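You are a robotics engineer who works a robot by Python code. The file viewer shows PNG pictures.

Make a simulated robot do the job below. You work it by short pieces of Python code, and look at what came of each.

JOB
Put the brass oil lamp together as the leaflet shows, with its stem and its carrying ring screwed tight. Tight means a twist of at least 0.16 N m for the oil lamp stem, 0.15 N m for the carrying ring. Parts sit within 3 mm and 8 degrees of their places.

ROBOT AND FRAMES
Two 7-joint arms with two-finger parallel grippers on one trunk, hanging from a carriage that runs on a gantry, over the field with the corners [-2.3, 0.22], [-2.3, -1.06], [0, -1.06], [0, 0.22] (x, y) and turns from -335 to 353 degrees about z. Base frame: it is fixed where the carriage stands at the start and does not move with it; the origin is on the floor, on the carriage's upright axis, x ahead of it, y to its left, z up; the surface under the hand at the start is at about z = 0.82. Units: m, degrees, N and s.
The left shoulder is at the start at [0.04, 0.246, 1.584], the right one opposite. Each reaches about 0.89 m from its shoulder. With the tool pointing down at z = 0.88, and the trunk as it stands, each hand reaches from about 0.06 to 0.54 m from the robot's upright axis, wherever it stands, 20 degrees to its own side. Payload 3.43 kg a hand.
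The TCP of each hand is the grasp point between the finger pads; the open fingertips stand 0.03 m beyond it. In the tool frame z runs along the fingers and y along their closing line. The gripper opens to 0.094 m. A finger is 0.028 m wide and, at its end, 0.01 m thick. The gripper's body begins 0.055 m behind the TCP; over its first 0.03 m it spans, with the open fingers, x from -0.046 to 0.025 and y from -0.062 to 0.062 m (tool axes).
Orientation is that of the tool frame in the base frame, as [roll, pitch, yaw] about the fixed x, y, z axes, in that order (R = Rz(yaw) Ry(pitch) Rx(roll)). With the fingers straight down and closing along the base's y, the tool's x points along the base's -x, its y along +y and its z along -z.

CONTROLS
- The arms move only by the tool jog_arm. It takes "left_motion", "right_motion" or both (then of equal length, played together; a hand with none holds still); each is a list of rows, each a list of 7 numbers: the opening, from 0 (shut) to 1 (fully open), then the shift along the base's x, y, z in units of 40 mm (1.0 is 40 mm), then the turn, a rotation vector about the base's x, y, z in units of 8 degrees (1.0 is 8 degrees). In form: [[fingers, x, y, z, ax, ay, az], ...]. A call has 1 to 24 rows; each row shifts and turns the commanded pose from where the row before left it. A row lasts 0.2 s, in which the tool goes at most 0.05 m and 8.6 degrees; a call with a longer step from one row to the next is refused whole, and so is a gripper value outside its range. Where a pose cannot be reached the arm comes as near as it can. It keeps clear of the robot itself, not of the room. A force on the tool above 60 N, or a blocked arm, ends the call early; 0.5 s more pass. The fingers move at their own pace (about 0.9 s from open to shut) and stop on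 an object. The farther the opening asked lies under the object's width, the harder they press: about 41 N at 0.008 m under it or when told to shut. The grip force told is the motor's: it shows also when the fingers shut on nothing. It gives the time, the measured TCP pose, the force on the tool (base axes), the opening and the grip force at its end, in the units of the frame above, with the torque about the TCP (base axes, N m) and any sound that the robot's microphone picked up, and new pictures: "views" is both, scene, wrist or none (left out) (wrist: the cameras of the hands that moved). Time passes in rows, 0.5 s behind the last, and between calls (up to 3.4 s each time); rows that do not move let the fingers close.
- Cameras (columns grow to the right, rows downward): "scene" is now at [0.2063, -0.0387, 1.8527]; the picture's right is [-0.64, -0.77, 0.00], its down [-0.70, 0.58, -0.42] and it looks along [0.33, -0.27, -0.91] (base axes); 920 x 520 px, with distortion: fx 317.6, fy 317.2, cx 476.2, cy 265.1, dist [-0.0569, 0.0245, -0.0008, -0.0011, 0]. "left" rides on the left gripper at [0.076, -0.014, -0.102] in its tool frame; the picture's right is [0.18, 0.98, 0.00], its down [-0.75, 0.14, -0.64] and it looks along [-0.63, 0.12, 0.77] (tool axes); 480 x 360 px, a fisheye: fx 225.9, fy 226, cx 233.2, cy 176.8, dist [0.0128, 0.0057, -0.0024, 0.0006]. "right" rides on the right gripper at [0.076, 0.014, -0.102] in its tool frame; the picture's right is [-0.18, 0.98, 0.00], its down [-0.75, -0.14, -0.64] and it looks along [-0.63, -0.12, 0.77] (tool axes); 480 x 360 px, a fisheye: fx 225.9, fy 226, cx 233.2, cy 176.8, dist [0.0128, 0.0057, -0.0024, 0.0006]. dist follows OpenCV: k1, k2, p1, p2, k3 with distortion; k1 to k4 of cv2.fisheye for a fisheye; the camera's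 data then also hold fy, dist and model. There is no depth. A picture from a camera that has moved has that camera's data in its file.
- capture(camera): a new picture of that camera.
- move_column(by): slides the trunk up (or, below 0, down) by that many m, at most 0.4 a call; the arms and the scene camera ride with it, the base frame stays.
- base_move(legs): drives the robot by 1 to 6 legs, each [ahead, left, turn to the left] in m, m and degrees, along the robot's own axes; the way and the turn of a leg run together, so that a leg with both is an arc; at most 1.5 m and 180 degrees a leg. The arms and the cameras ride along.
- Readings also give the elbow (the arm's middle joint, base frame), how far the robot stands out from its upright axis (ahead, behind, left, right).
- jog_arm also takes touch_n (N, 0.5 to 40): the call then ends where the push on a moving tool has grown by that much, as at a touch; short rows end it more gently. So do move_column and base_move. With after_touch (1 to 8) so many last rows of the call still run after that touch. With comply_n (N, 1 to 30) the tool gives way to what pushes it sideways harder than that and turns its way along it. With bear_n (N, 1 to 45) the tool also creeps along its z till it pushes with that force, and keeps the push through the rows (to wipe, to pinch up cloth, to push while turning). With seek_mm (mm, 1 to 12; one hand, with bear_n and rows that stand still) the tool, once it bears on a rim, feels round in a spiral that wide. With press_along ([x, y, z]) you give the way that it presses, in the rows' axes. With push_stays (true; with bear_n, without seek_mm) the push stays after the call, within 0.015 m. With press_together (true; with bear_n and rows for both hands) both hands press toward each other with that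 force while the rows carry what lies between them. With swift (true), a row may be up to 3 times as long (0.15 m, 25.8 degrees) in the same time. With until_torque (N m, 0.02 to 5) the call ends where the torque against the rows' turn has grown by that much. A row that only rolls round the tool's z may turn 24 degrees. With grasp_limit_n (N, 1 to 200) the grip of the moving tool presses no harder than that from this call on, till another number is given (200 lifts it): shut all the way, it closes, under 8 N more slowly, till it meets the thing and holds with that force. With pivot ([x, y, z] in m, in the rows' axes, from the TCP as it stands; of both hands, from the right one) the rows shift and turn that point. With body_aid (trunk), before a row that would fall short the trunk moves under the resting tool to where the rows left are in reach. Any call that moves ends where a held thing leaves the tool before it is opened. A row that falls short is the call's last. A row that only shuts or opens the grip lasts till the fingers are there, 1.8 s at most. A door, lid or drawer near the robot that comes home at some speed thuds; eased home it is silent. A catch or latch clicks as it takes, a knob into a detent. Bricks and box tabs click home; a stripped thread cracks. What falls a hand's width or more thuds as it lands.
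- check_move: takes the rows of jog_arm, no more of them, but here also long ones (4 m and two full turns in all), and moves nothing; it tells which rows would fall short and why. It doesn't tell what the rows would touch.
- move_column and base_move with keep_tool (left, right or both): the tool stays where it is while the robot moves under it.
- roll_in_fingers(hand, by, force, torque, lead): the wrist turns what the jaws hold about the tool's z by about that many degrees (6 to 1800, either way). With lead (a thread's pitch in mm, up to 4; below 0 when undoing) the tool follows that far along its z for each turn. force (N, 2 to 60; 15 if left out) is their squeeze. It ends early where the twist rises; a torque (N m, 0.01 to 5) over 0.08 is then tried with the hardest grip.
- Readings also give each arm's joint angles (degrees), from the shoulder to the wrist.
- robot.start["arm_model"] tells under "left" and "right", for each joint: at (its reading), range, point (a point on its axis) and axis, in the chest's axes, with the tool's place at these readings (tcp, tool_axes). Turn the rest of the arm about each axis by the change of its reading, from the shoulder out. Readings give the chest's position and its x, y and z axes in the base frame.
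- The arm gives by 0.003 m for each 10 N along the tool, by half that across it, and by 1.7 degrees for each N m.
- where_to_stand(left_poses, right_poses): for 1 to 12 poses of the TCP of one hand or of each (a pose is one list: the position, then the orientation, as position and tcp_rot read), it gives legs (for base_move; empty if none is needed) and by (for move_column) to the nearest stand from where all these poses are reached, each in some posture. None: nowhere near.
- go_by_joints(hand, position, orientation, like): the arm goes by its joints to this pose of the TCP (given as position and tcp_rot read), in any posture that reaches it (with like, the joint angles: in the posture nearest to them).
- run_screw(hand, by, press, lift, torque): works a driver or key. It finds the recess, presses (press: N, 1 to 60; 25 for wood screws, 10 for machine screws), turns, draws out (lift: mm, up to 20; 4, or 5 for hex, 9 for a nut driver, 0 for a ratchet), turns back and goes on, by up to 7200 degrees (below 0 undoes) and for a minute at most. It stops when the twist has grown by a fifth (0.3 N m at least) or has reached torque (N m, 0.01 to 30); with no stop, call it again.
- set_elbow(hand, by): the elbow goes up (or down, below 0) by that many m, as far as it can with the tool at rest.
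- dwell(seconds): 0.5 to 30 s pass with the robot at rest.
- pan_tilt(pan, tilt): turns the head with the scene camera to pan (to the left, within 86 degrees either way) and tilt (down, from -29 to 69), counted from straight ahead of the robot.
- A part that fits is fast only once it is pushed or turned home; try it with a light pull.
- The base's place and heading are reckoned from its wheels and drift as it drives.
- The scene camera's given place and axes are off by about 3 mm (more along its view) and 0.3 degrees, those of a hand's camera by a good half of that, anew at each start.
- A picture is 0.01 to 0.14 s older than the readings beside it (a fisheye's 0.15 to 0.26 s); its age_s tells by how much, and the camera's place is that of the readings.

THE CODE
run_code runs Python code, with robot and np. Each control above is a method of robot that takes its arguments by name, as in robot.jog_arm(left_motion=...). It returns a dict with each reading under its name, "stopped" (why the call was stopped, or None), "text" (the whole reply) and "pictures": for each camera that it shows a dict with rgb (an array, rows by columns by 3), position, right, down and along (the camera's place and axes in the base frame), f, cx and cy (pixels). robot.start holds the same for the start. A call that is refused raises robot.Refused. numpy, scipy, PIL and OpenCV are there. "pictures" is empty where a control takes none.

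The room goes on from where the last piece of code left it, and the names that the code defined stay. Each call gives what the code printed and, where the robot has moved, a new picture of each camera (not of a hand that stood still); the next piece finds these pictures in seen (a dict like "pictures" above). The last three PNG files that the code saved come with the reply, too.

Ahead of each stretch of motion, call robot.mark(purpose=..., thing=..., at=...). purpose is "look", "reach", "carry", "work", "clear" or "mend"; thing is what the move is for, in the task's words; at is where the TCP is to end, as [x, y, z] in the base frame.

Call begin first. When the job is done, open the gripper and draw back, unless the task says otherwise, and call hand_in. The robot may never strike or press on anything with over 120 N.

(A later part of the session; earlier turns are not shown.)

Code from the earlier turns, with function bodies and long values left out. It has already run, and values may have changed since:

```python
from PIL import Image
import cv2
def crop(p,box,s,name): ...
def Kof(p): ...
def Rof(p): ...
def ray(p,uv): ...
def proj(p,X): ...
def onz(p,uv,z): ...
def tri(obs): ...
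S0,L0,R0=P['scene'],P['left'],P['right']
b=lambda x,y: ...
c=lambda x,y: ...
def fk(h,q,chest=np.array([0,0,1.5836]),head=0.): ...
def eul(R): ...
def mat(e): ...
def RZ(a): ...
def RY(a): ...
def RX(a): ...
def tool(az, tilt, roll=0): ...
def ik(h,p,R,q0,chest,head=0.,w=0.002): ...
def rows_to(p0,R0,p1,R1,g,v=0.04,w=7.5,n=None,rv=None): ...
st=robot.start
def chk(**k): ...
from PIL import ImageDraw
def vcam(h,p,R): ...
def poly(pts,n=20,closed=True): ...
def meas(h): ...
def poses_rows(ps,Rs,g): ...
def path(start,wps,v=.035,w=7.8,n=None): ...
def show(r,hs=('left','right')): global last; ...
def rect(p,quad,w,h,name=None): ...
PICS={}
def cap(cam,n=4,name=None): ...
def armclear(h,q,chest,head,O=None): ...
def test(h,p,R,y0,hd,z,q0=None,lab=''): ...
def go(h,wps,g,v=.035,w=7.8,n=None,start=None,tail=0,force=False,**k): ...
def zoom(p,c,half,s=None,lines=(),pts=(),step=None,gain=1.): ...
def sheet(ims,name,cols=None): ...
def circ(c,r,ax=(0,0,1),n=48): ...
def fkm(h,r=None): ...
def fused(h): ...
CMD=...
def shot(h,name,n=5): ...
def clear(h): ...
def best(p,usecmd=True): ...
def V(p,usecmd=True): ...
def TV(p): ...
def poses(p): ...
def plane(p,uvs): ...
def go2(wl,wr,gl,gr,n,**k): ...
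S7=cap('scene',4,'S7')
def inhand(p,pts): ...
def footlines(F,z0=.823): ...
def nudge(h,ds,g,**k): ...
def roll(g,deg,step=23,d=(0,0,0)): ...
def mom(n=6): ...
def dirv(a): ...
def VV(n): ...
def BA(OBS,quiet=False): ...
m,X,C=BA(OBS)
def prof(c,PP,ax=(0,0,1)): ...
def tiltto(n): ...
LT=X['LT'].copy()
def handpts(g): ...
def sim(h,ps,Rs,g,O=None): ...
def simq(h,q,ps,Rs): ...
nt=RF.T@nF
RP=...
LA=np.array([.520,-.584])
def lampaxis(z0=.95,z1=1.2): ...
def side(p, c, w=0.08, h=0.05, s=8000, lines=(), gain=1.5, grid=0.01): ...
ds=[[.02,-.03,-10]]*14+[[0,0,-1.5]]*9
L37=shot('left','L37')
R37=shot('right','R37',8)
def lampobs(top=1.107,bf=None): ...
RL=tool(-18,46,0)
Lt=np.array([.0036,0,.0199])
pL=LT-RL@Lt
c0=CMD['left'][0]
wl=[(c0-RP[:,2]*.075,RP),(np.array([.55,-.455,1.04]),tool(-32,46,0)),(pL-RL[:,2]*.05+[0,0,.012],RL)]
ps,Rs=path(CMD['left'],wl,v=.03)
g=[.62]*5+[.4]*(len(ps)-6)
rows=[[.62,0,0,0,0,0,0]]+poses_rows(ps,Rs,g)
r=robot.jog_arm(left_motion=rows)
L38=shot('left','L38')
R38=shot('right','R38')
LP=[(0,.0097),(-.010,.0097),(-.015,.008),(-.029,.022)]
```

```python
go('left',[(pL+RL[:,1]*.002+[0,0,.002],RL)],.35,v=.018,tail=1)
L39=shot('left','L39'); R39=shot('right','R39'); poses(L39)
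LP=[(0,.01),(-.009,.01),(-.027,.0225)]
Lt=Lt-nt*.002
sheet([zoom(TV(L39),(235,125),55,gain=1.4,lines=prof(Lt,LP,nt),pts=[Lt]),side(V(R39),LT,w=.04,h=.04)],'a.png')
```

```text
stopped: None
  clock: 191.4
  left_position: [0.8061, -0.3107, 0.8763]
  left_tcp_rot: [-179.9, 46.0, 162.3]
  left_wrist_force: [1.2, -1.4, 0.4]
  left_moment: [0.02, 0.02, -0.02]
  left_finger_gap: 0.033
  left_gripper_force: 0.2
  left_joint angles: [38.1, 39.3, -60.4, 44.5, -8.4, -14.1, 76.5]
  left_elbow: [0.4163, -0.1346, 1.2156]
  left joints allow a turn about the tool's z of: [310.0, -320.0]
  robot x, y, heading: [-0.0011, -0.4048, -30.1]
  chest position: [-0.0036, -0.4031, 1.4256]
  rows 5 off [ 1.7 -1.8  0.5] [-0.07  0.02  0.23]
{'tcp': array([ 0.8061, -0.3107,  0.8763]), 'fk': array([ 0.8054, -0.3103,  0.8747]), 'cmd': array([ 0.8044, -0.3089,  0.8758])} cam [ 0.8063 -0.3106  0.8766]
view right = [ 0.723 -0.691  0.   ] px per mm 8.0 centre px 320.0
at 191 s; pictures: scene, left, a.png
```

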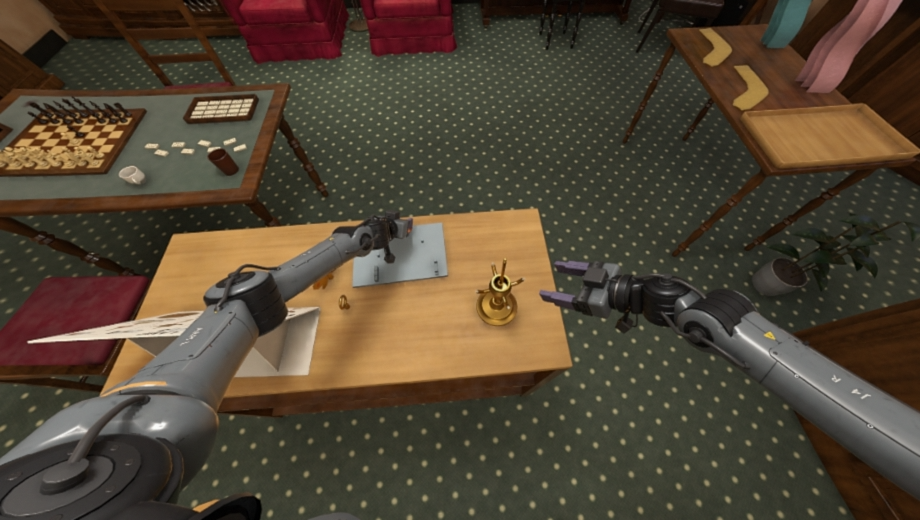

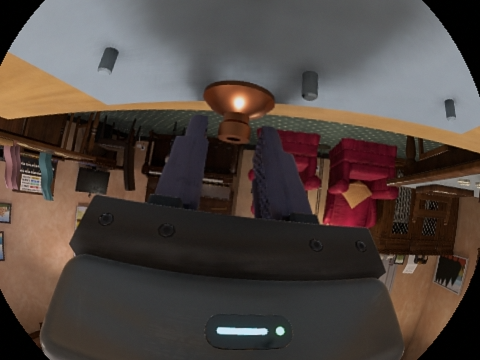

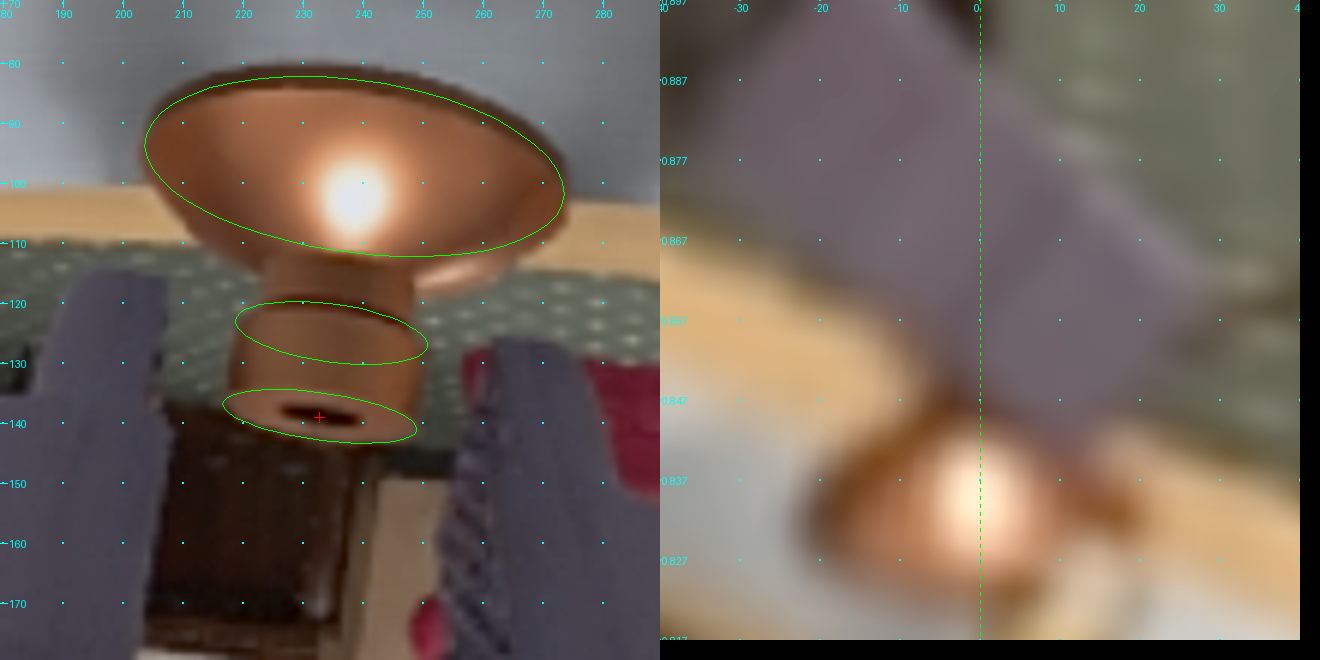

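```python
r=robot.jog_arm(left_motion=[[0,0,0,0,0,0,0]],grasp_limit_n=25); show(r,('left',))
L40=shot('left','L40')
LA=np.array([.5184,-.5832])
if .015<r['left_finger_gap']<.023:
    robot.mark(purpose='carry',thing='oil lamp lid',at=(np.array([*LA,1.014])-RP@Lt).tolist())
    c0=CMD['left'][0]
    tgt=np.array([.5172,-.5816,1.152])-RP@Lt
    go('left',[(c0+[-.01,0,.05],RL),(np.array([.58,-.51,1.15]),tool(-30,46,0)),(tgt,RP)],0,v=.03,tail=1)
    L41=shot('left','L41'); R41=shot('right','R41',8)
    sheet([side(V(p),[*LA,1.125],w=.04,h=.04) for p in(R41,L41)]+[zoom(TV(p),(235,115),40,gain=1.4,lines=prof(Lt,LP,nt),pts=[Lt]) for p in(L40,L41)],'a.png',2)
```

```text
stopped: None
  clock: 193.1
  left_position: [0.8069, -0.3086, 0.8753]
  left_tcp_rot: [-179.9, 46.0, 162.4]
  left_wrist_force: [-0.8, -0.2, 0.8]
  left_mean force: [-0.03, 0.09, 0.31]
  left_moment: [-0.03, -0.03, -0.01]
  left_finger_gap: 0.0177
  left_gripper_force: 22.5
  left_joint angles: [38.1, 39.4, -60.4, 44.4, -8.3, -13.9, 76.4]
  left_elbow: [0.4163, -0.1346, 1.2156]
  left joints allow a turn about the tool's z of: [310.0, -320.0]
  robot x, y, heading: [-0.0011, -0.4049, -30.1]
  chest position: [-0.0035, -0.4033, 1.4256]
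stopped: None
  clock: 197.1
  left_position: [0.5075, -0.5744, 1.1703]
  left_tcp_rot: [-179.9, 45.9, 145.3]
  left_wrist_force: [0.1, 0.4, -0.7]
  left_moment: [0.02, 0.0, 0.01]
  left_finger_gap: 0.0177
  left_gripper_force: 22.4
  left_joint angles: [68.0, 34.3, -72.5, 116.5, -83.4, -57.7, 154.2]
  left_elbow: [0.4792, -0.2071, 1.3251]
  left joints allow a turn about the tool's z of: [360.0, -20.0]
  robot x, y, heading: [-0.0011, -0.4048, -30.1]
  chest position: [-0.0038, -0.403, 1.425]
  rows 19 off [-0.   0.4 -0.1] [0.   0.12 0.23]
view right = [ 0.795 -0.606  0.   ] px per mm 8.0 centre px 320.0
view right = [-0.496 -0.868  0.   ] px per mm 8.0 centre px 320.0
at 197 s; pictures: scene, left, a.png
```

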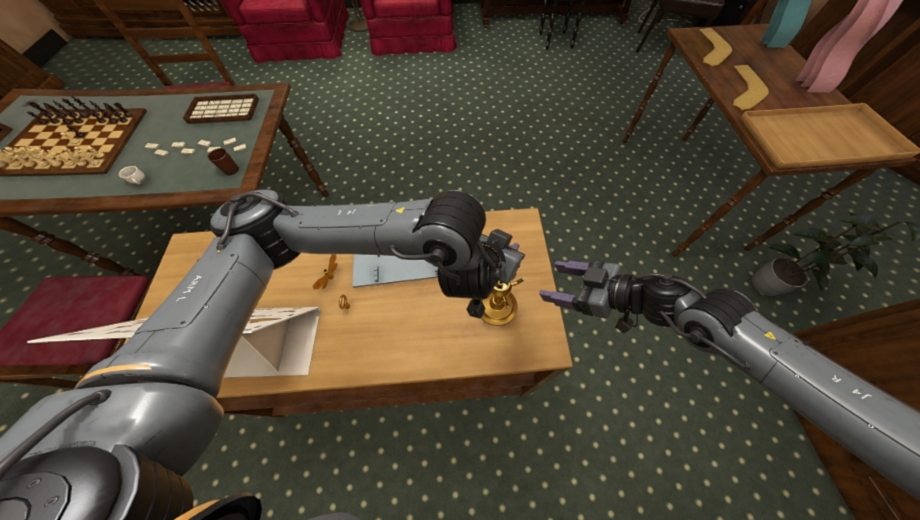

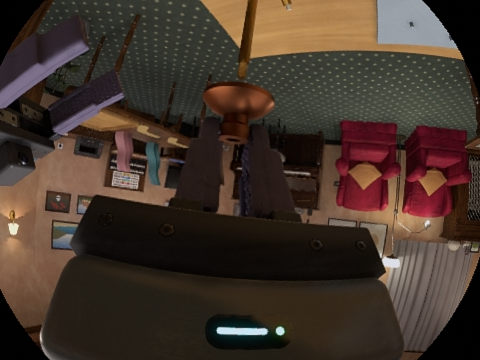

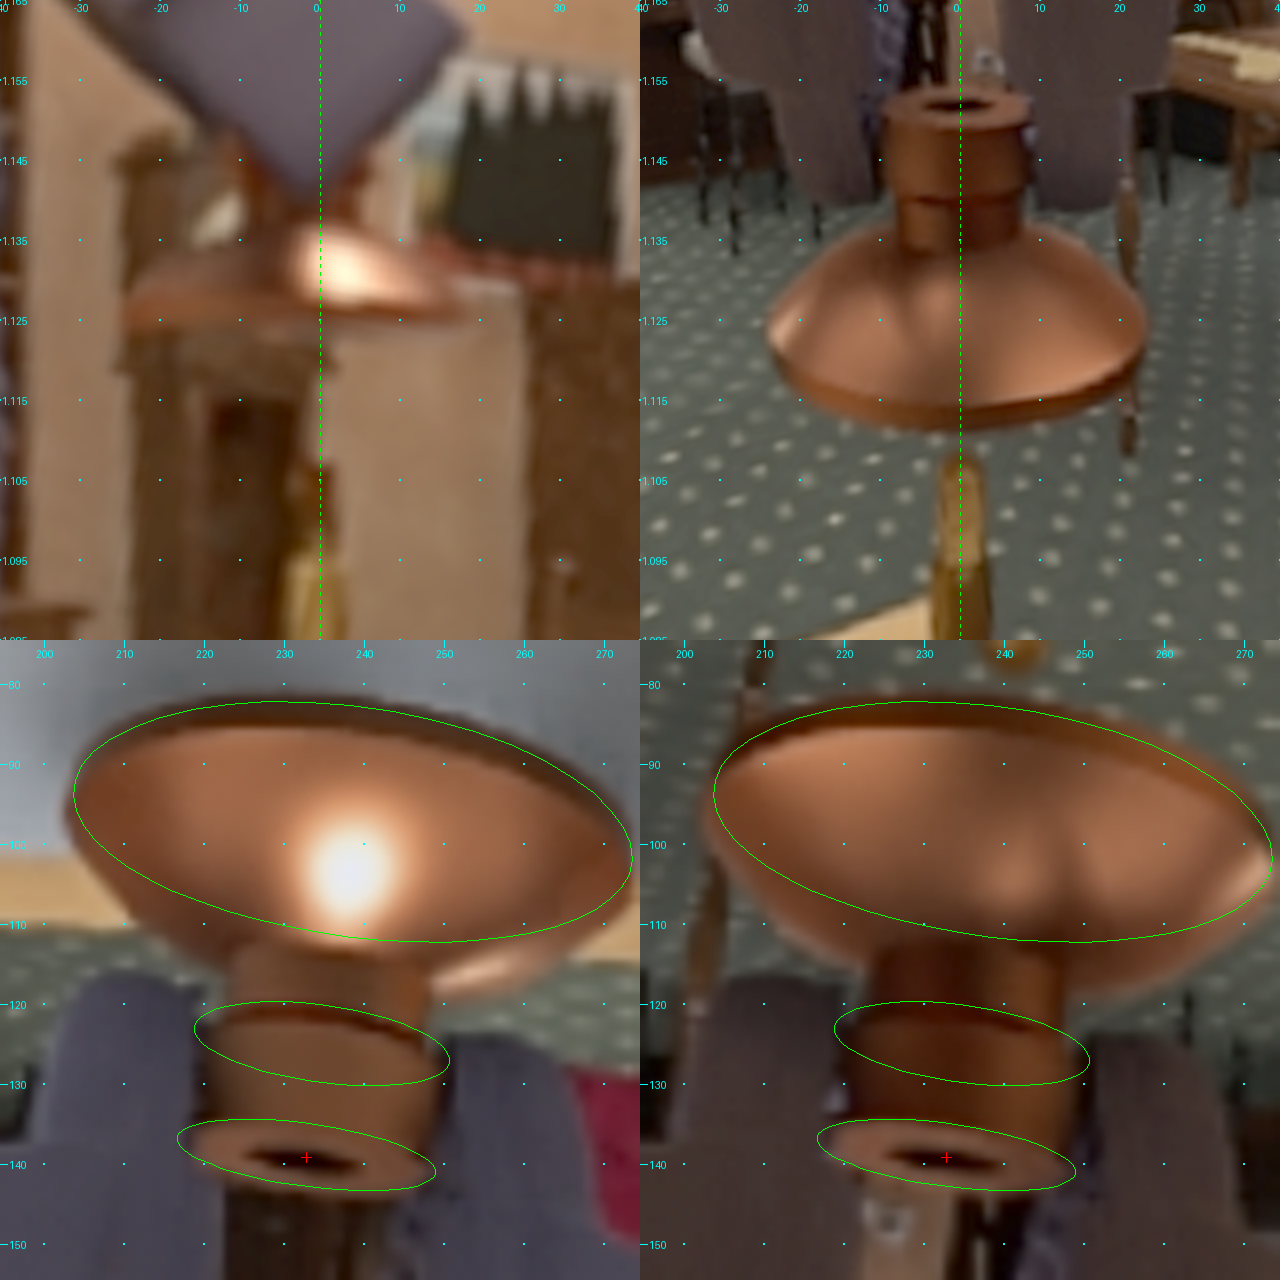

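```python
def corr(a,b,e1=(.795,-.606),e2=(-.496,-.868)): return np.linalg.solve([e1,e2],[a,b])
d=corr(1.4,.5)
nudge('left',[[*d/2,-7],[*d/2,-7],[0,0,0]],0)
L42=shot('left','L42'); R42=shot('right','R42',8)
sheet([side(V(p),[*LA,1.115],w=.032,h=.032,s=10000) for p in(R42,L42)],'a.png')
```

```text
stopped: None
  clock: 197.9
  left_position: [0.5092, -0.5762, 1.1554]
  left_tcp_rot: [-179.9, 45.9, 145.3]
  left_wrist_force: [-0.5, 0.1, -1.0]
  left_moment: [-0.02, 0.03, 0.0]
  left_finger_gap: 0.0177
  left_gripper_force: 21.7
  left_joint angles: [69.5, 35.4, -77.2, 115.9, -77.2, -57.8, 151.7]
  left_elbow: [0.4816, -0.2003, 1.3301]
  left joints allow a turn about the tool's z of: [350.0, -20.0]
  robot x, y, heading: [-0.0011, -0.4049, -30.1]
  chest position: [-0.0037, -0.4032, 1.4252]
view right = [ 0.796 -0.606  0.   ] px per mm 10.0 centre px 320.0
view right = [-0.495 -0.869  0.   ] px per mm 10.0 centre px 320.0
at 198 s; pictures: scene, left, a.png
```

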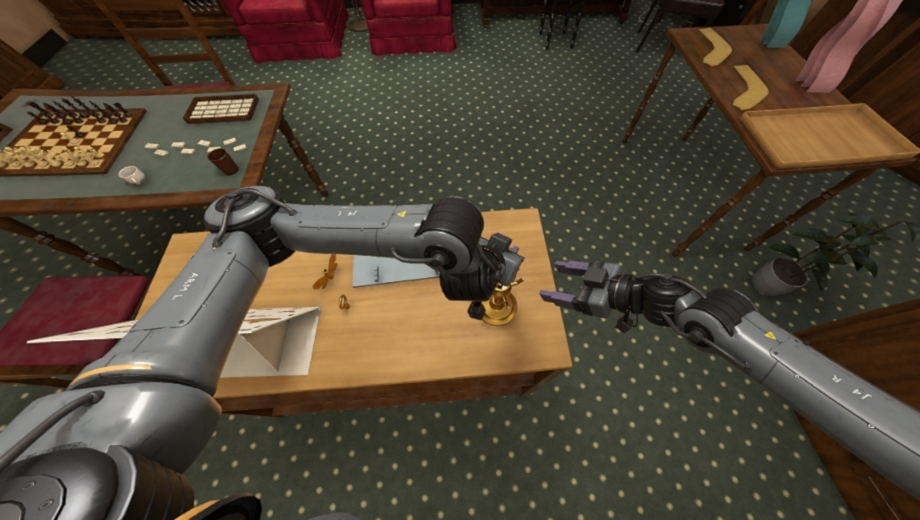

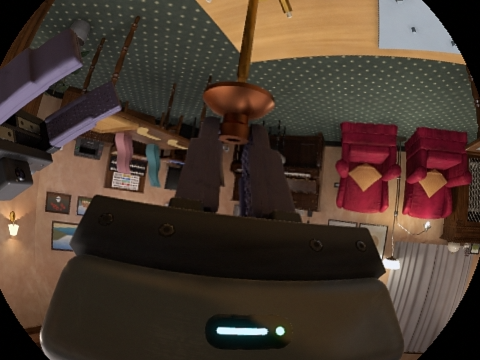

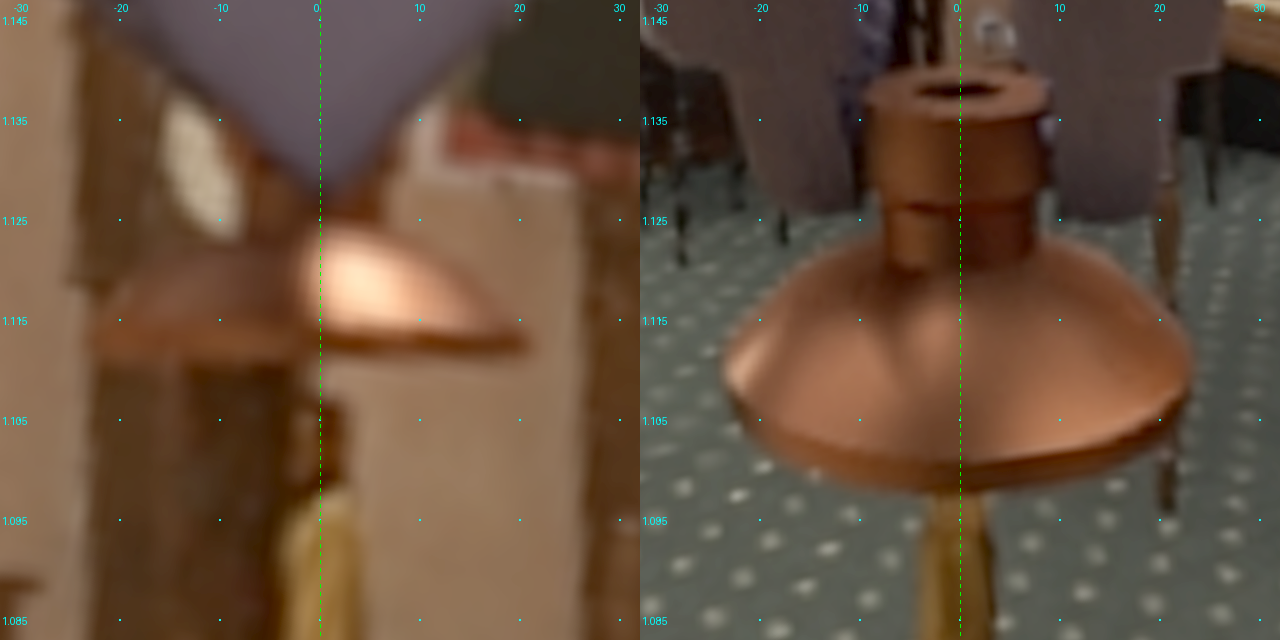

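```python
d=corr(.7,0)
ds=[[*d,-1]]+[[0,0,-2.5]]*8+[[0,0,-12]]*8+[[0,0,-1.7]]*7
chk(left_motion=[[0,*(np.array(d)/40),0,0,0] for d in ds])
nudge('left',ds,0,touch_n=5)
L43=shot('left','L43'); R43=shot('right','R43',8); zc=(best(L43)[0]+RP@Lt)[2]-.025; print(zc+.025)
sheet([side(V(p),[*LA,zc],w=.04,h=.04) for p in(R43,L43)],'a.png')
```

```text
every row is in reach
stopped: stopped in row 23 (left hand): the force on the tool changed by as much as was asked; the commanded pose now lies on the row's line, as far along as the tool got
  clock: 205.2
  left_position: [0.5112, -0.5771, 1.0338]
  left_tcp_rot: [-179.9, 45.9, 145.3]
  left_wrist_force: [-0.8, 0.5, 0.1]
  left_moment: [-0.04, 0.03, -0.01]
  left_finger_gap: 0.0177
  left_gripper_force: 22.9
  left_joint angles: [64.9, 38.1, -96.7, 108.0, -31.1, -61.0, 120.9]
  left_elbow: [0.4701, -0.1756, 1.3002]
  left joints allow a turn about the tool's z of: [340.0, -190.0]
  robot x, y, heading: [-0.0011, -0.4049, -30.1]
  chest position: [-0.0033, -0.402, 1.4249]
  stopped in row 23 (left hand): the force on the tool changed by as much as was asked; the commanded pose now lies on the row's line, as far along as the tool got
1.015689903129416
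view right = [ 0.795 -0.606  0.   ] px per mm 8.0 centre px 320.0
view right = [-0.496 -0.869  0.   ] px per mm 8.0 centre px 320.0
at 205 s; pictures: scene, left, a.png
```

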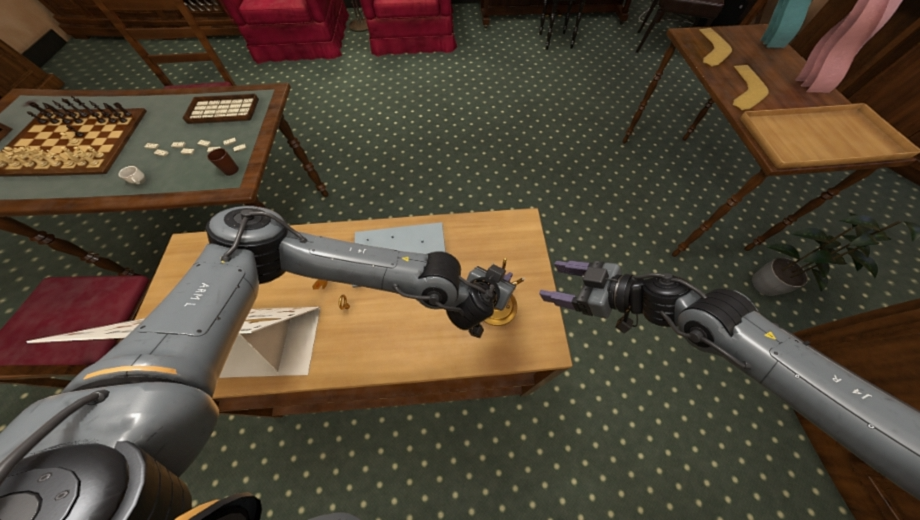

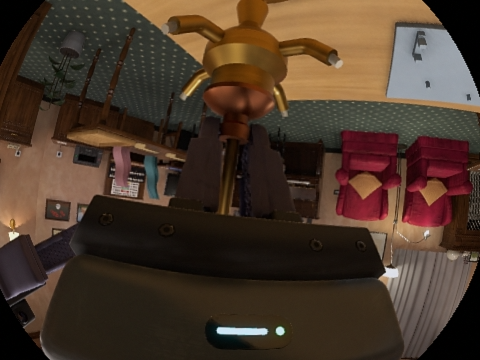

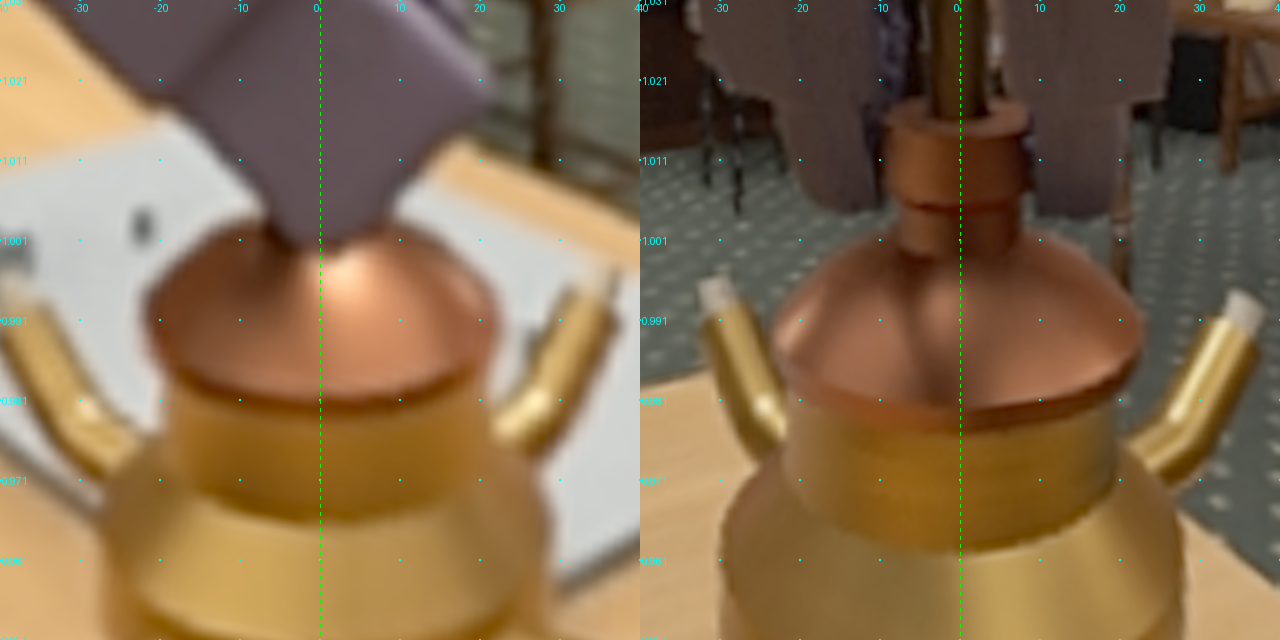

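```python
bc=np.array([.667,-.081,.845]); rc=np.array([.5565,-.1475,.85])
def VV(n): return C[n] if n in C else (V(PICS[n]) if PICS[n]['cam']!='scene' else PICS[n])
PICS['R1']['tcp']=(np.array(st['right_position']),mat(st['right_tcp_rot']))
names=['R19','R29','L11','S7','R1','S2']
sheet([zoom(VV(n),proj(VV(n),bc),hf,s=480//(2*hf),gain=1.3) for n,hf in zip(names,[24,24,48,24,30,30])],'a.png',3)
names=['R19','R29','L11','S7','R1','L2']
sheet([zoom(VV(n),proj(VV(n),rc),hf,s=480//(2*hf),gain=1.3) for n,hf in zip(names,[15,15,24,12,20,24])],'b.png',3)
```

```text
at 205 s; pictures: a.png, b.png
```

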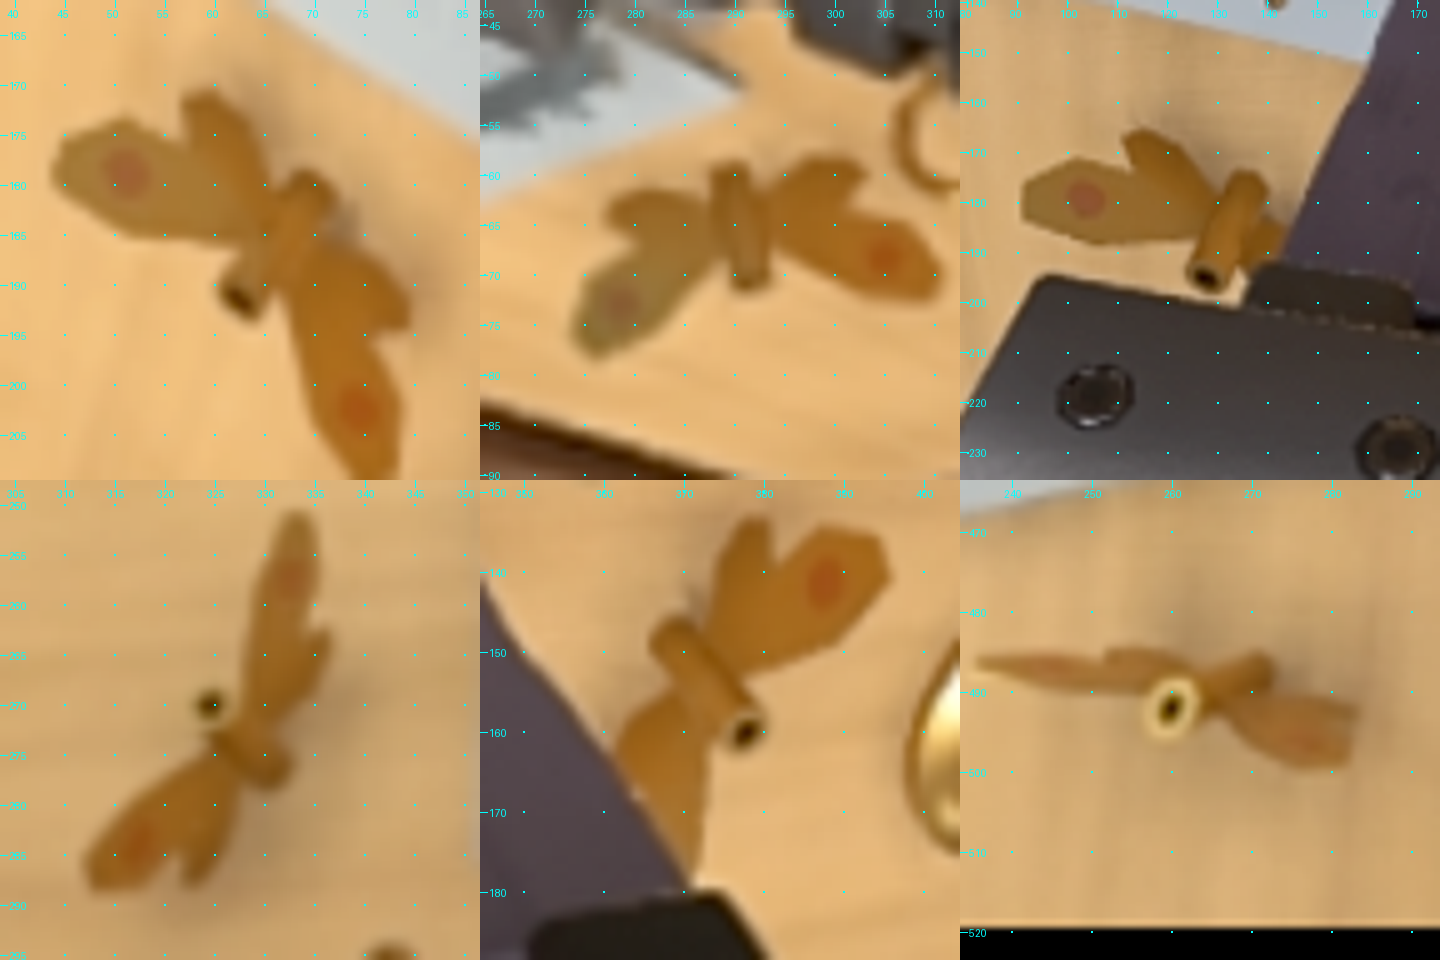

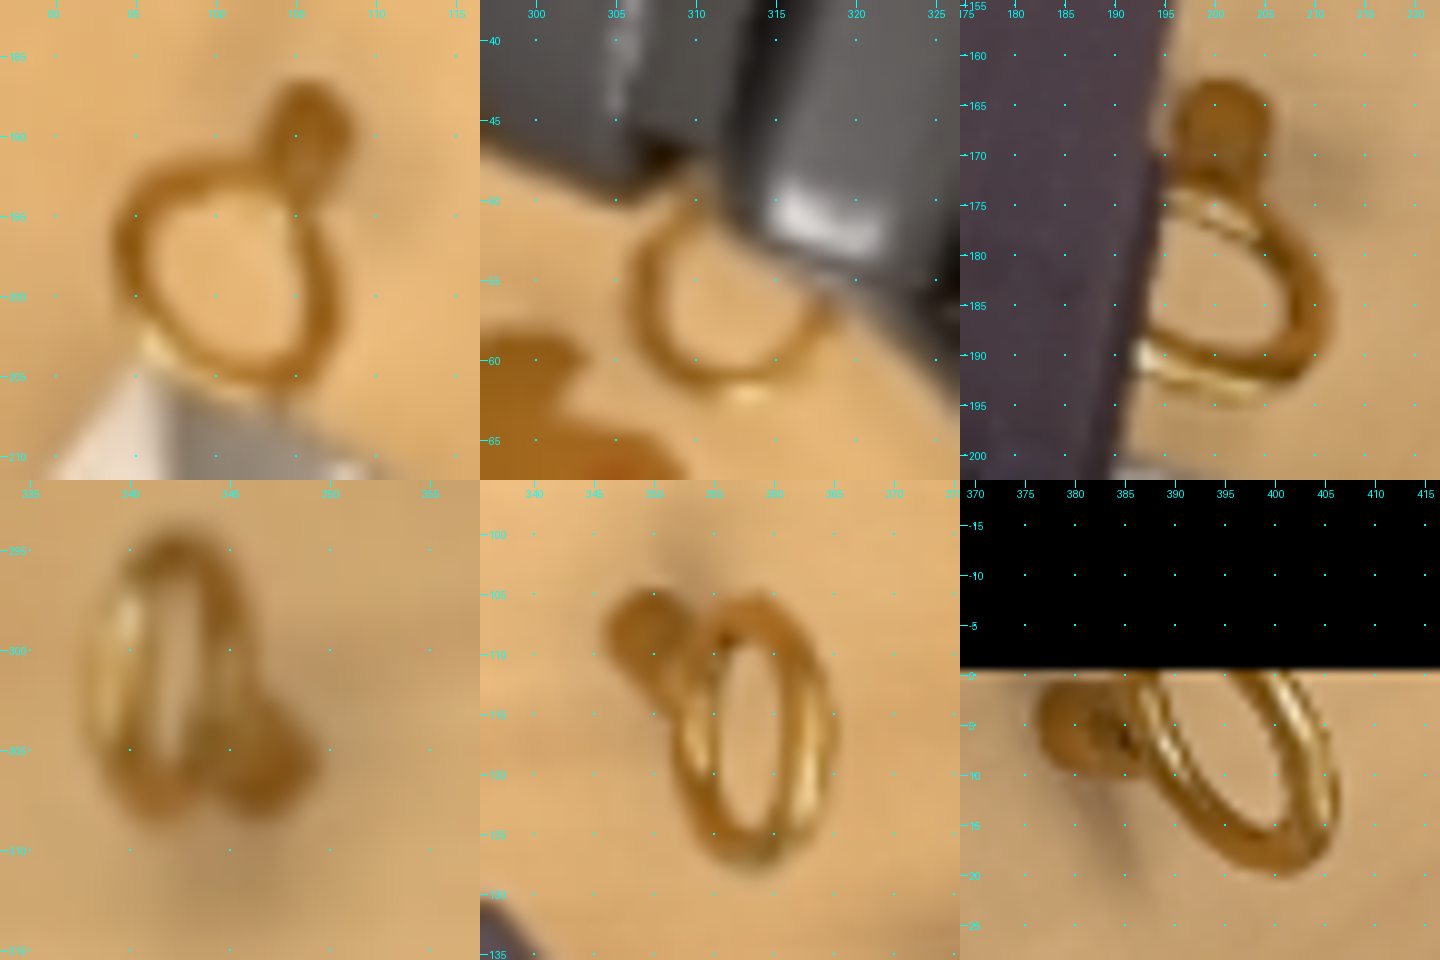

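```python
BT,e=tri([(VV('R19'),(62.5,191.4)),(VV('L11'),(127.5,194.9)),(VV('R29'),(291.6,70.9)),(VV('R1'),(377.6,160.0))]);print('BT',BT,e)
D1,e=tri([(VV('R19'),(51.2,178.8)),(VV('L11'),(103.4,179.3)),(VV('R29'),(278.6,72.8))]);print('D1',D1,e)
D2,e=tri([(VV('R19'),(74.6,202.4)),(VV('R29'),(305.1,68.2)),(VV('R1'),(387.7,141.6))]);print('D2',D2,e)
BB,e=tri([(VV('R19'),(70,181)),(VV('L11'),(135.6,176.6)),(VV('R29'),(289.5,59.6)),(VV('R1'),(368.2,148.1))]);print('BB',BB,e)
d=D1-D2; azB=np.degrees(np.arctan2(d[1],d[0])); print(azB,np.linalg.norm(d),(D1+D2)/2)
d=onz(S7,(332.4,257),D1[2])-onz(S7,(317.6,284.2),D1[2]);print(np.degrees(np.arctan2(d[1],d[0])))
RC,e=tri([(VV('R19'),(100.7,199.0)),(VV('R29'),(312.3,55.5)),(VV('R1'),(358.2,116.7))]);print('RC',RC,e)
RB,e=tri([(VV('R19'),(106,189)),(VV('L11'),(201,166)),(VV('R1'),(349.5,108))]);print('RB',RB,e)
def onplane(p,c,az,w,h,s=6000):
    q=dict(p); u,v=np.meshgrid((np.arange(int(2*w*s))-w*s)/s,(h*s-np.arange(int(2*h*s)))/s)
    m=proj(p,np.array(c)+u[...,None]*dirv(az)+v[...,None]*np.array([0,0,1.])).astype(np.float32)
    im=Image.fromarray(cv2.remap(p['rgb'],m[...,0],m[...,1],cv2.INTER_CUBIC)); d=ImageDraw.Draw(im)
    for i in range(-int(w*100),int(w*100)+1):
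        for j in range(-int(h*100),int(h*100)+1):
            x,y=w*s+i*.01*s,h*s-j*.01*s; d.rectangle([x-1,y-1,x,y],fill='cyan' if i or j else 'red')
    return im
sheet([onplane(VV(n),BT,azB,.08,.04,4000) for n in('R19','L11','R29','R1')],'a.png',2)
def ringl(c,az,r=.0195): return [circ(c,r,dirv(az+90)),circ([c[0],c[1],.822],.007)]
names=['R19','R29','L11','L0','R1','L2']; PICS['L0']=dict(L0,cam='left',tcp=(np.array(st['left_position']),mat(st['left_tcp_rot'])))
sheet([zoom(VV(n),proj(VV(n),rc),hf,s=480//(2*hf),gain=1.3,lines=ringl(RC,-8)) for n,hf in zip(names,[15,15,24,15,20,24])],'b.png',3)
```

```text
BT [ 0.6592 -0.0844  0.8619] [-0.3  0.1  0.4 -0.1 -0.1 -0.5  0.2  0.5]
D1 [ 0.7011 -0.1042  0.8625] [-0.3  0.2  0.3 -0.  -0.4 -0.1]
D2 [ 0.615  -0.0693  0.8611] [-0.   0.5 -0.2 -0.5 -0.   0.2]
BB [ 0.6586 -0.086   0.8194] [-0.  -0.3  0.8  0.3 -0.5 -0.7  0.3  1. ]
-22.05080403703805 0.09289834229245929 [ 0.658  -0.0867  0.8618]
-20.199663960943443
RC [ 0.5568 -0.1441  0.8549] [ 0.2  0.2 -0.1 -0.4  0.1  0.3]
RB [ 0.5571 -0.1436  0.8157] [ 0.6 -0.3  0.   0.2  0.1  0.3]
at 205 s; pictures: a.png, b.png
```

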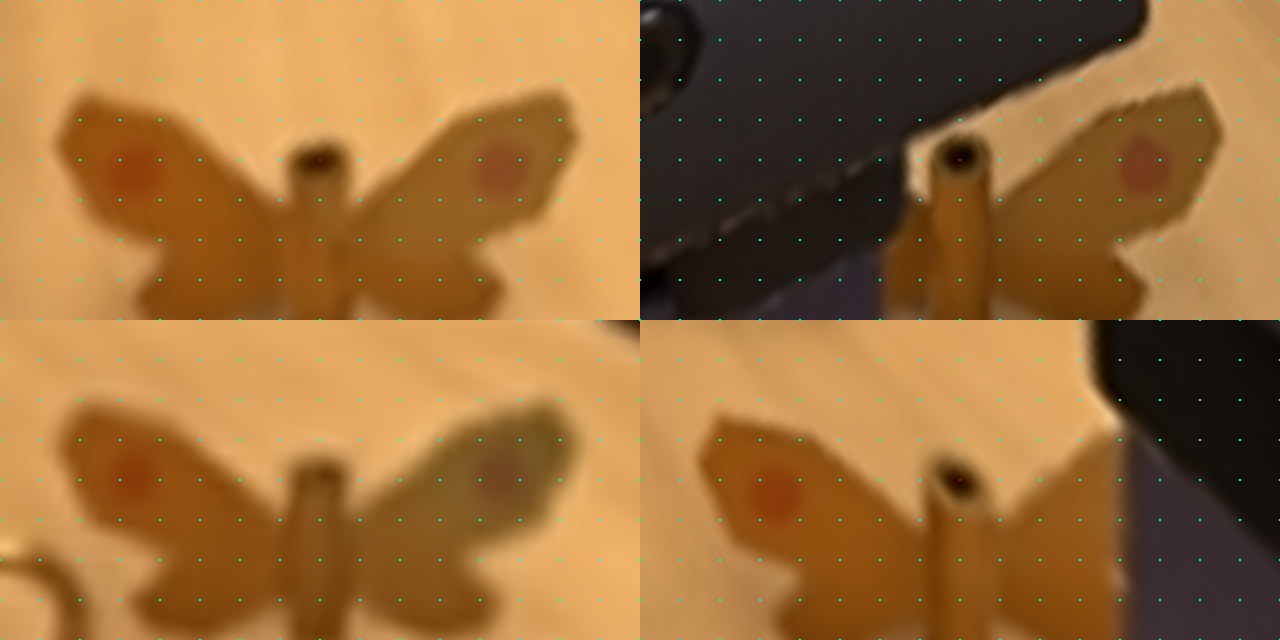

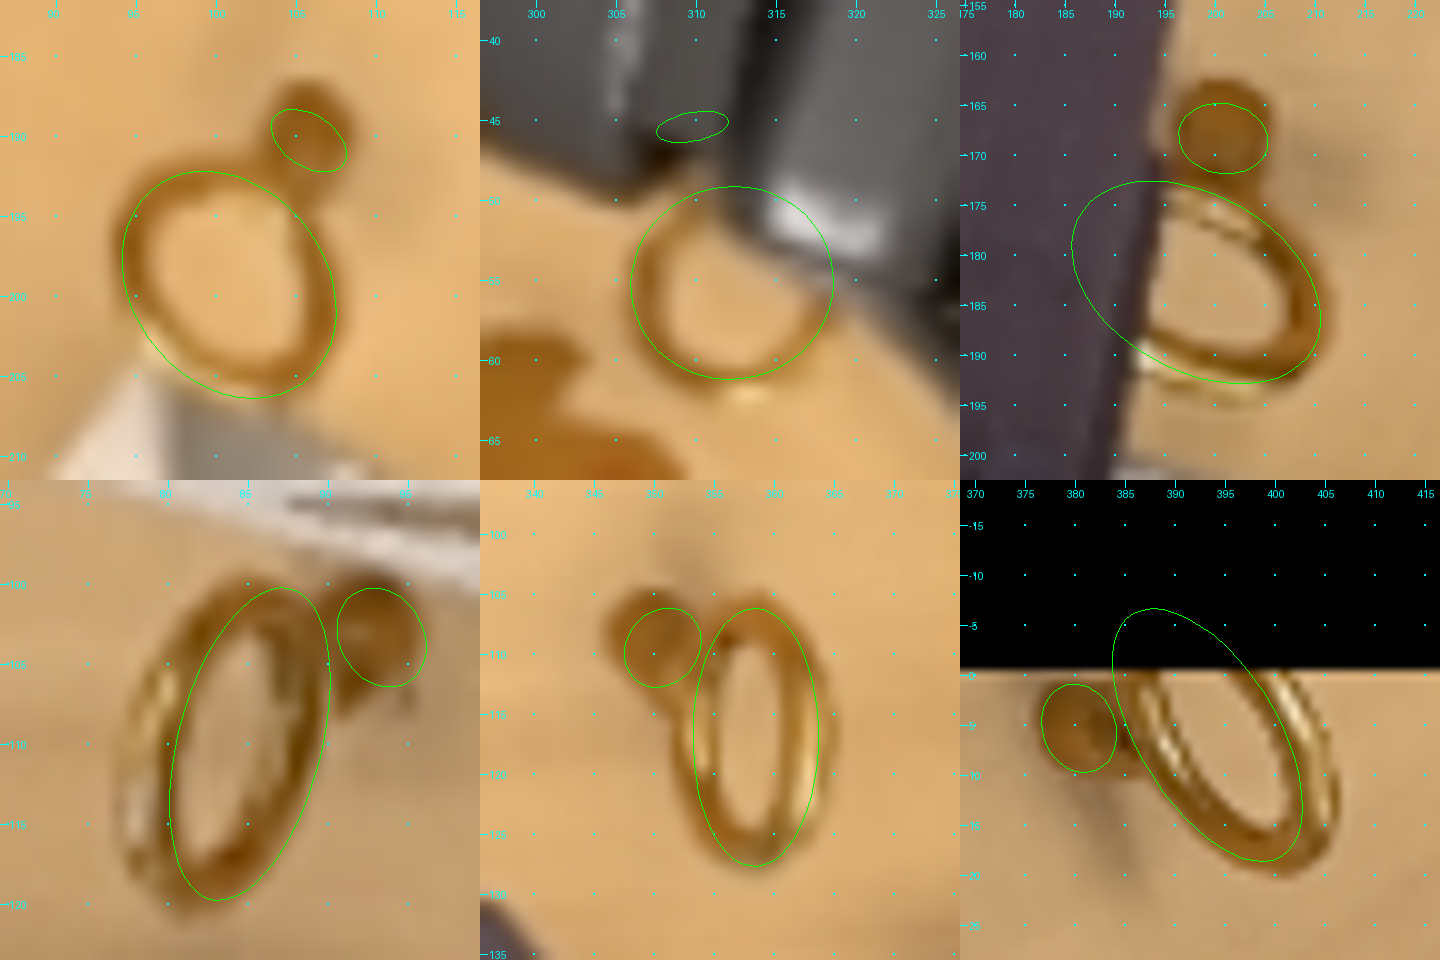

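```python
BT=np.array([.659,-.0848,.862]); azB=-21.5
c0=CMD['left'][0]
for tl in(0,15):
    RB_=tool(azB,tl,0); pB=BT-RB_[:,2]*.01
    wl=[(c0-RP[:,2]*.07,RP),(np.array([.53,-.43,1.07]),tool(-32,36,0)),(pB+[0,0,.085],RB_),(pB,RB_)]
    ps,Rs=path(CMD['left'],wl,v=.04); sim('left',ps,Rs,.035,lampobs())
    chk(left_motion=poses_rows(ps,Rs,.38))
```

```text
[ 0.51  -0.577  1.034] [ 65.  38. -97. 108. -31. -61. 121.] 0.0 leaf 0.251 hand-obst 0.016 arm-obst 0.061 low 1.003
[ 0.479 -0.563  1.07 ] [ 61.  39. -87. 116. -49. -67. 132.] 0.0 leaf 0.236 hand-obst 0.018 arm-obst 0.096 low 1.039
[ 0.47  -0.542  1.082] [ 59.  41. -82. 121. -59. -68. 139.] 0.0 leaf 0.226 hand-obst 0.034 arm-obst 0.116 low 1.051
[ 0.483 -0.511  1.08 ] [ 59.  46. -81. 122. -61. -63. 139.] 0.0 leaf 0.224 hand-obst 0.041 arm-obst 0.126 low 1.049
[ 0.506 -0.473  1.076] [ 59.  53. -80. 123. -57. -57. 134.] 0.0 leaf 0.228 hand-obst 0.071 arm-obst 0.145 low 1.044
[ 0.528 -0.435  1.071] [ 59.  60. -80. 123. -54. -50. 130.] 0.0 leaf 0.237 hand-obst 0.086 arm-obst 0.174 low 1.038
[ 0.544 -0.397  1.065] [ 59.  65. -79. 122. -54. -44. 128.] 0.0 leaf 0.244 hand-obst 0.116 arm-obst 0.206 low 1.032
[ 0.562 -0.354  1.059] [ 59.  71. -79. 119. -53. -37. 124.] 0.0 leaf 0.248 hand-obst 0.156 arm-obst 0.235 low 1.025
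[ 0.58  -0.307  1.051] [ 58.  76. -79. 116. -52. -29. 120.] 0.0 leaf 0.25 hand-obst 0.201 arm-obst 0.271 low 1.018
[ 0.597 -0.26   1.042] [ 58.  79. -79. 111. -52. -23. 116.] 0.0 leaf 0.244 hand-obst 0.249 arm-obst 0.31 low 1.009
[ 0.614 -0.214  1.032] [ 58.  81. -80. 105. -53. -16. 111.] 0.0 leaf 0.222 hand-obst 0.287 arm-obst 0.351 low 0.999
[ 0.629 -0.172  1.02 ] [ 57.  82. -80.  98. -54. -11. 107.] 0.0 leaf 0.207 hand-obst 0.324 arm-obst 0.388 low 0.987
[ 0.641 -0.136  1.006] [ 57.  81. -81.  90. -56.  -7. 102.] 0.0 leaf 0.198 hand-obst 0.356 arm-obst 0.421 low 0.974
[ 0.651 -0.108  0.991] [ 57.  78. -82.  81. -59.  -3.  98.] 0.0 leaf 0.195 hand-obst 0.382 arm-obst 0.446 low 0.959
[ 0.657 -0.09   0.974] [ 58.  74. -83.  73. -62.  -1.  95.] 0.0 leaf 0.192 hand-obst 0.397 arm-obst 0.461 low 0.943
[ 0.659 -0.085  0.954] [ 58.  70. -84.  66. -63.   0.  94.] 0.0 leaf 0.186 hand-obst 0.4 arm-obst 0.464 low 0.924
[ 0.659 -0.085  0.918] [ 55.  66. -85.  60. -59.   2.  92.] 0.0 leaf 0.168 hand-obst 0.399 arm-obst 0.461 low 0.888
[ 0.659 -0.085  0.872] [ 51.  60. -87.  51. -54.   4.  90.] 0.0 leaf 0.145 hand-obst 0.399 arm-obst 0.461 low 0.842
every row is in reach
[ 0.51  -0.577  1.034] [ 65.  38. -97. 108. -31. -61. 121.] 0.0 leaf 0.251 hand-obst 0.016 arm-obst 0.061 low 1.003
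[ 0.478 -0.563  1.07 ] [ 61.  39. -87. 116. -49. -67. 132.] 0.0 leaf 0.236 hand-obst 0.018 arm-obst 0.096 low 1.039
[ 0.47  -0.542  1.082] [ 59.  41. -82. 121. -59. -68. 139.] 0.0 leaf 0.226 hand-obst 0.034 arm-obst 0.116 low 1.051
[ 0.483 -0.511  1.08 ] [ 59.  46. -81. 122. -61. -63. 139.] 0.0 leaf 0.224 hand-obst 0.041 arm-obst 0.126 low 1.049
[ 0.506 -0.473  1.076] [ 59.  53. -80. 123. -57. -57. 134.] 0.0 leaf 0.228 hand-obst 0.071 arm-obst 0.145 low 1.044
[ 0.528 -0.434  1.071] [ 59.  60. -80. 123. -54. -50. 130.] 0.0 leaf 0.237 hand-obst 0.086 arm-obst 0.174 low 1.038
[ 0.544 -0.397  1.065] [ 58.  66. -80. 122. -51. -45. 126.] 0.0 leaf 0.242 hand-obst 0.116 arm-obst 0.206 low 1.032
[ 0.561 -0.353  1.059] [ 57.  72. -80. 121. -48. -39. 121.] 0.0 leaf 0.244 hand-obst 0.156 arm-obst 0.235 low 1.026
[ 0.579 -0.307  1.051] [ 56.  78. -80. 118. -44. -33. 117.] 0.0 leaf 0.241 hand-obst 0.201 arm-obst 0.271 low 1.018
[ 0.596 -0.26   1.042] [ 55.  82. -81. 115. -42. -27. 112.] 0.0 leaf 0.229 hand-obst 0.249 arm-obst 0.31 low 1.009
[ 0.612 -0.214  1.032] [ 55.  85. -82. 110. -40. -20. 108.] 0.0 leaf 0.21 hand-obst 0.288 arm-obst 0.351 low 0.998
[ 0.627 -0.171  1.02 ] [ 54.  87. -82. 104. -40. -15. 105.] 0.0 leaf 0.194 hand-obst 0.325 arm-obst 0.389 low 0.986
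[ 0.64  -0.135  1.006] [ 53.  87. -83.  98. -40. -10. 102.] 0.0 leaf 0.184 hand-obst 0.357 arm-obst 0.422 low 0.973
[ 0.649 -0.107  0.991] [ 52.  86. -84.  92. -40.  -7. 100.] 0.0 leaf 0.178 hand-obst 0.383 arm-obst 0.447 low 0.958
[ 0.655 -0.089  0.973] [ 52.  83. -85.  86. -41.  -4.  99.] 0.0 leaf 0.174 hand-obst 0.398 arm-obst 0.462 low 0.94
[ 0.657 -0.084  0.953] [ 51.  81. -85.  82. -41.  -4.  99.] 0.0 leaf 0.167 hand-obst 0.401 arm-obst 0.465 low 0.921
[ 0.657 -0.084  0.918] [ 48.  77. -87.  77. -36.  -3.  98.] 0.0 leaf 0.149 hand-obst 0.399 arm-obst 0.462 low 0.885
[ 0.657 -0.084  0.872] [ 45.  71. -88.  69. -31.  -1.  97.] 0.0 leaf 0.126 hand-obst 0.399 arm-obst 0.463 low 0.839
every row is in reach
at 205 s; pictures: scene
```

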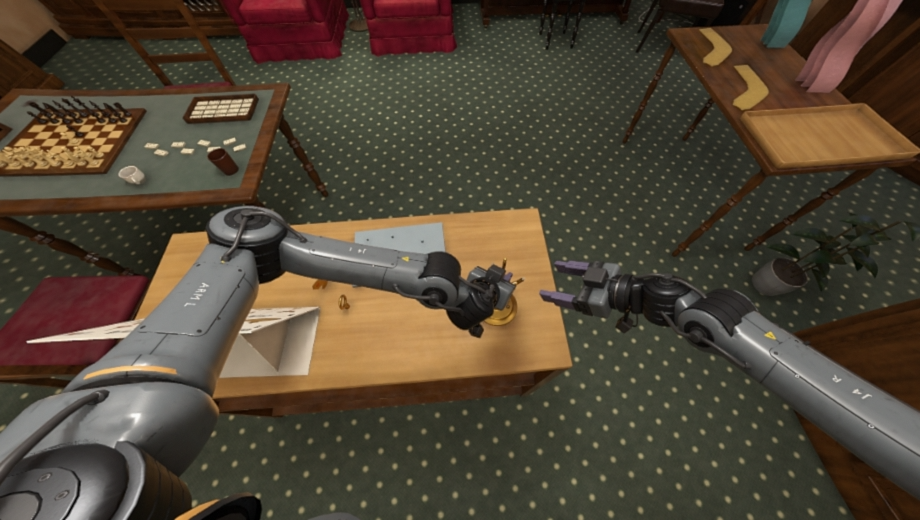

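```python
def longrows(start,wps,g):
    ps=[start[0]]+[np.array(w[0]) for w in wps]; Rs=[start[1]]+[w[1] for w in wps]; return poses_rows(ps,Rs,g)
for tl in(0,10,20):
    RB_=tool(azB,tl,0); pB=BT-RB_[:,2]*.01
    wl=[(c0-RP[:,2]*.07,RP),(np.array([.53,-.43,1.07]),tool(-32,36,0)),(pB+[0,0,.085],RB_),(pB,RB_),(pB+[0,0,.08],RB_),([.56,-.48,1.185],tool(-33,tl,0)),([*LA,1.18],tool(-35,tl,0)),([*LA,1.065],tool(-35,tl,0))]
    chk(left_motion=longrows(CMD['left'],wl,.38))
```

```text
every row is in reach
every row is in reach
every row is in reach
at 205 s; pictures: scene
```

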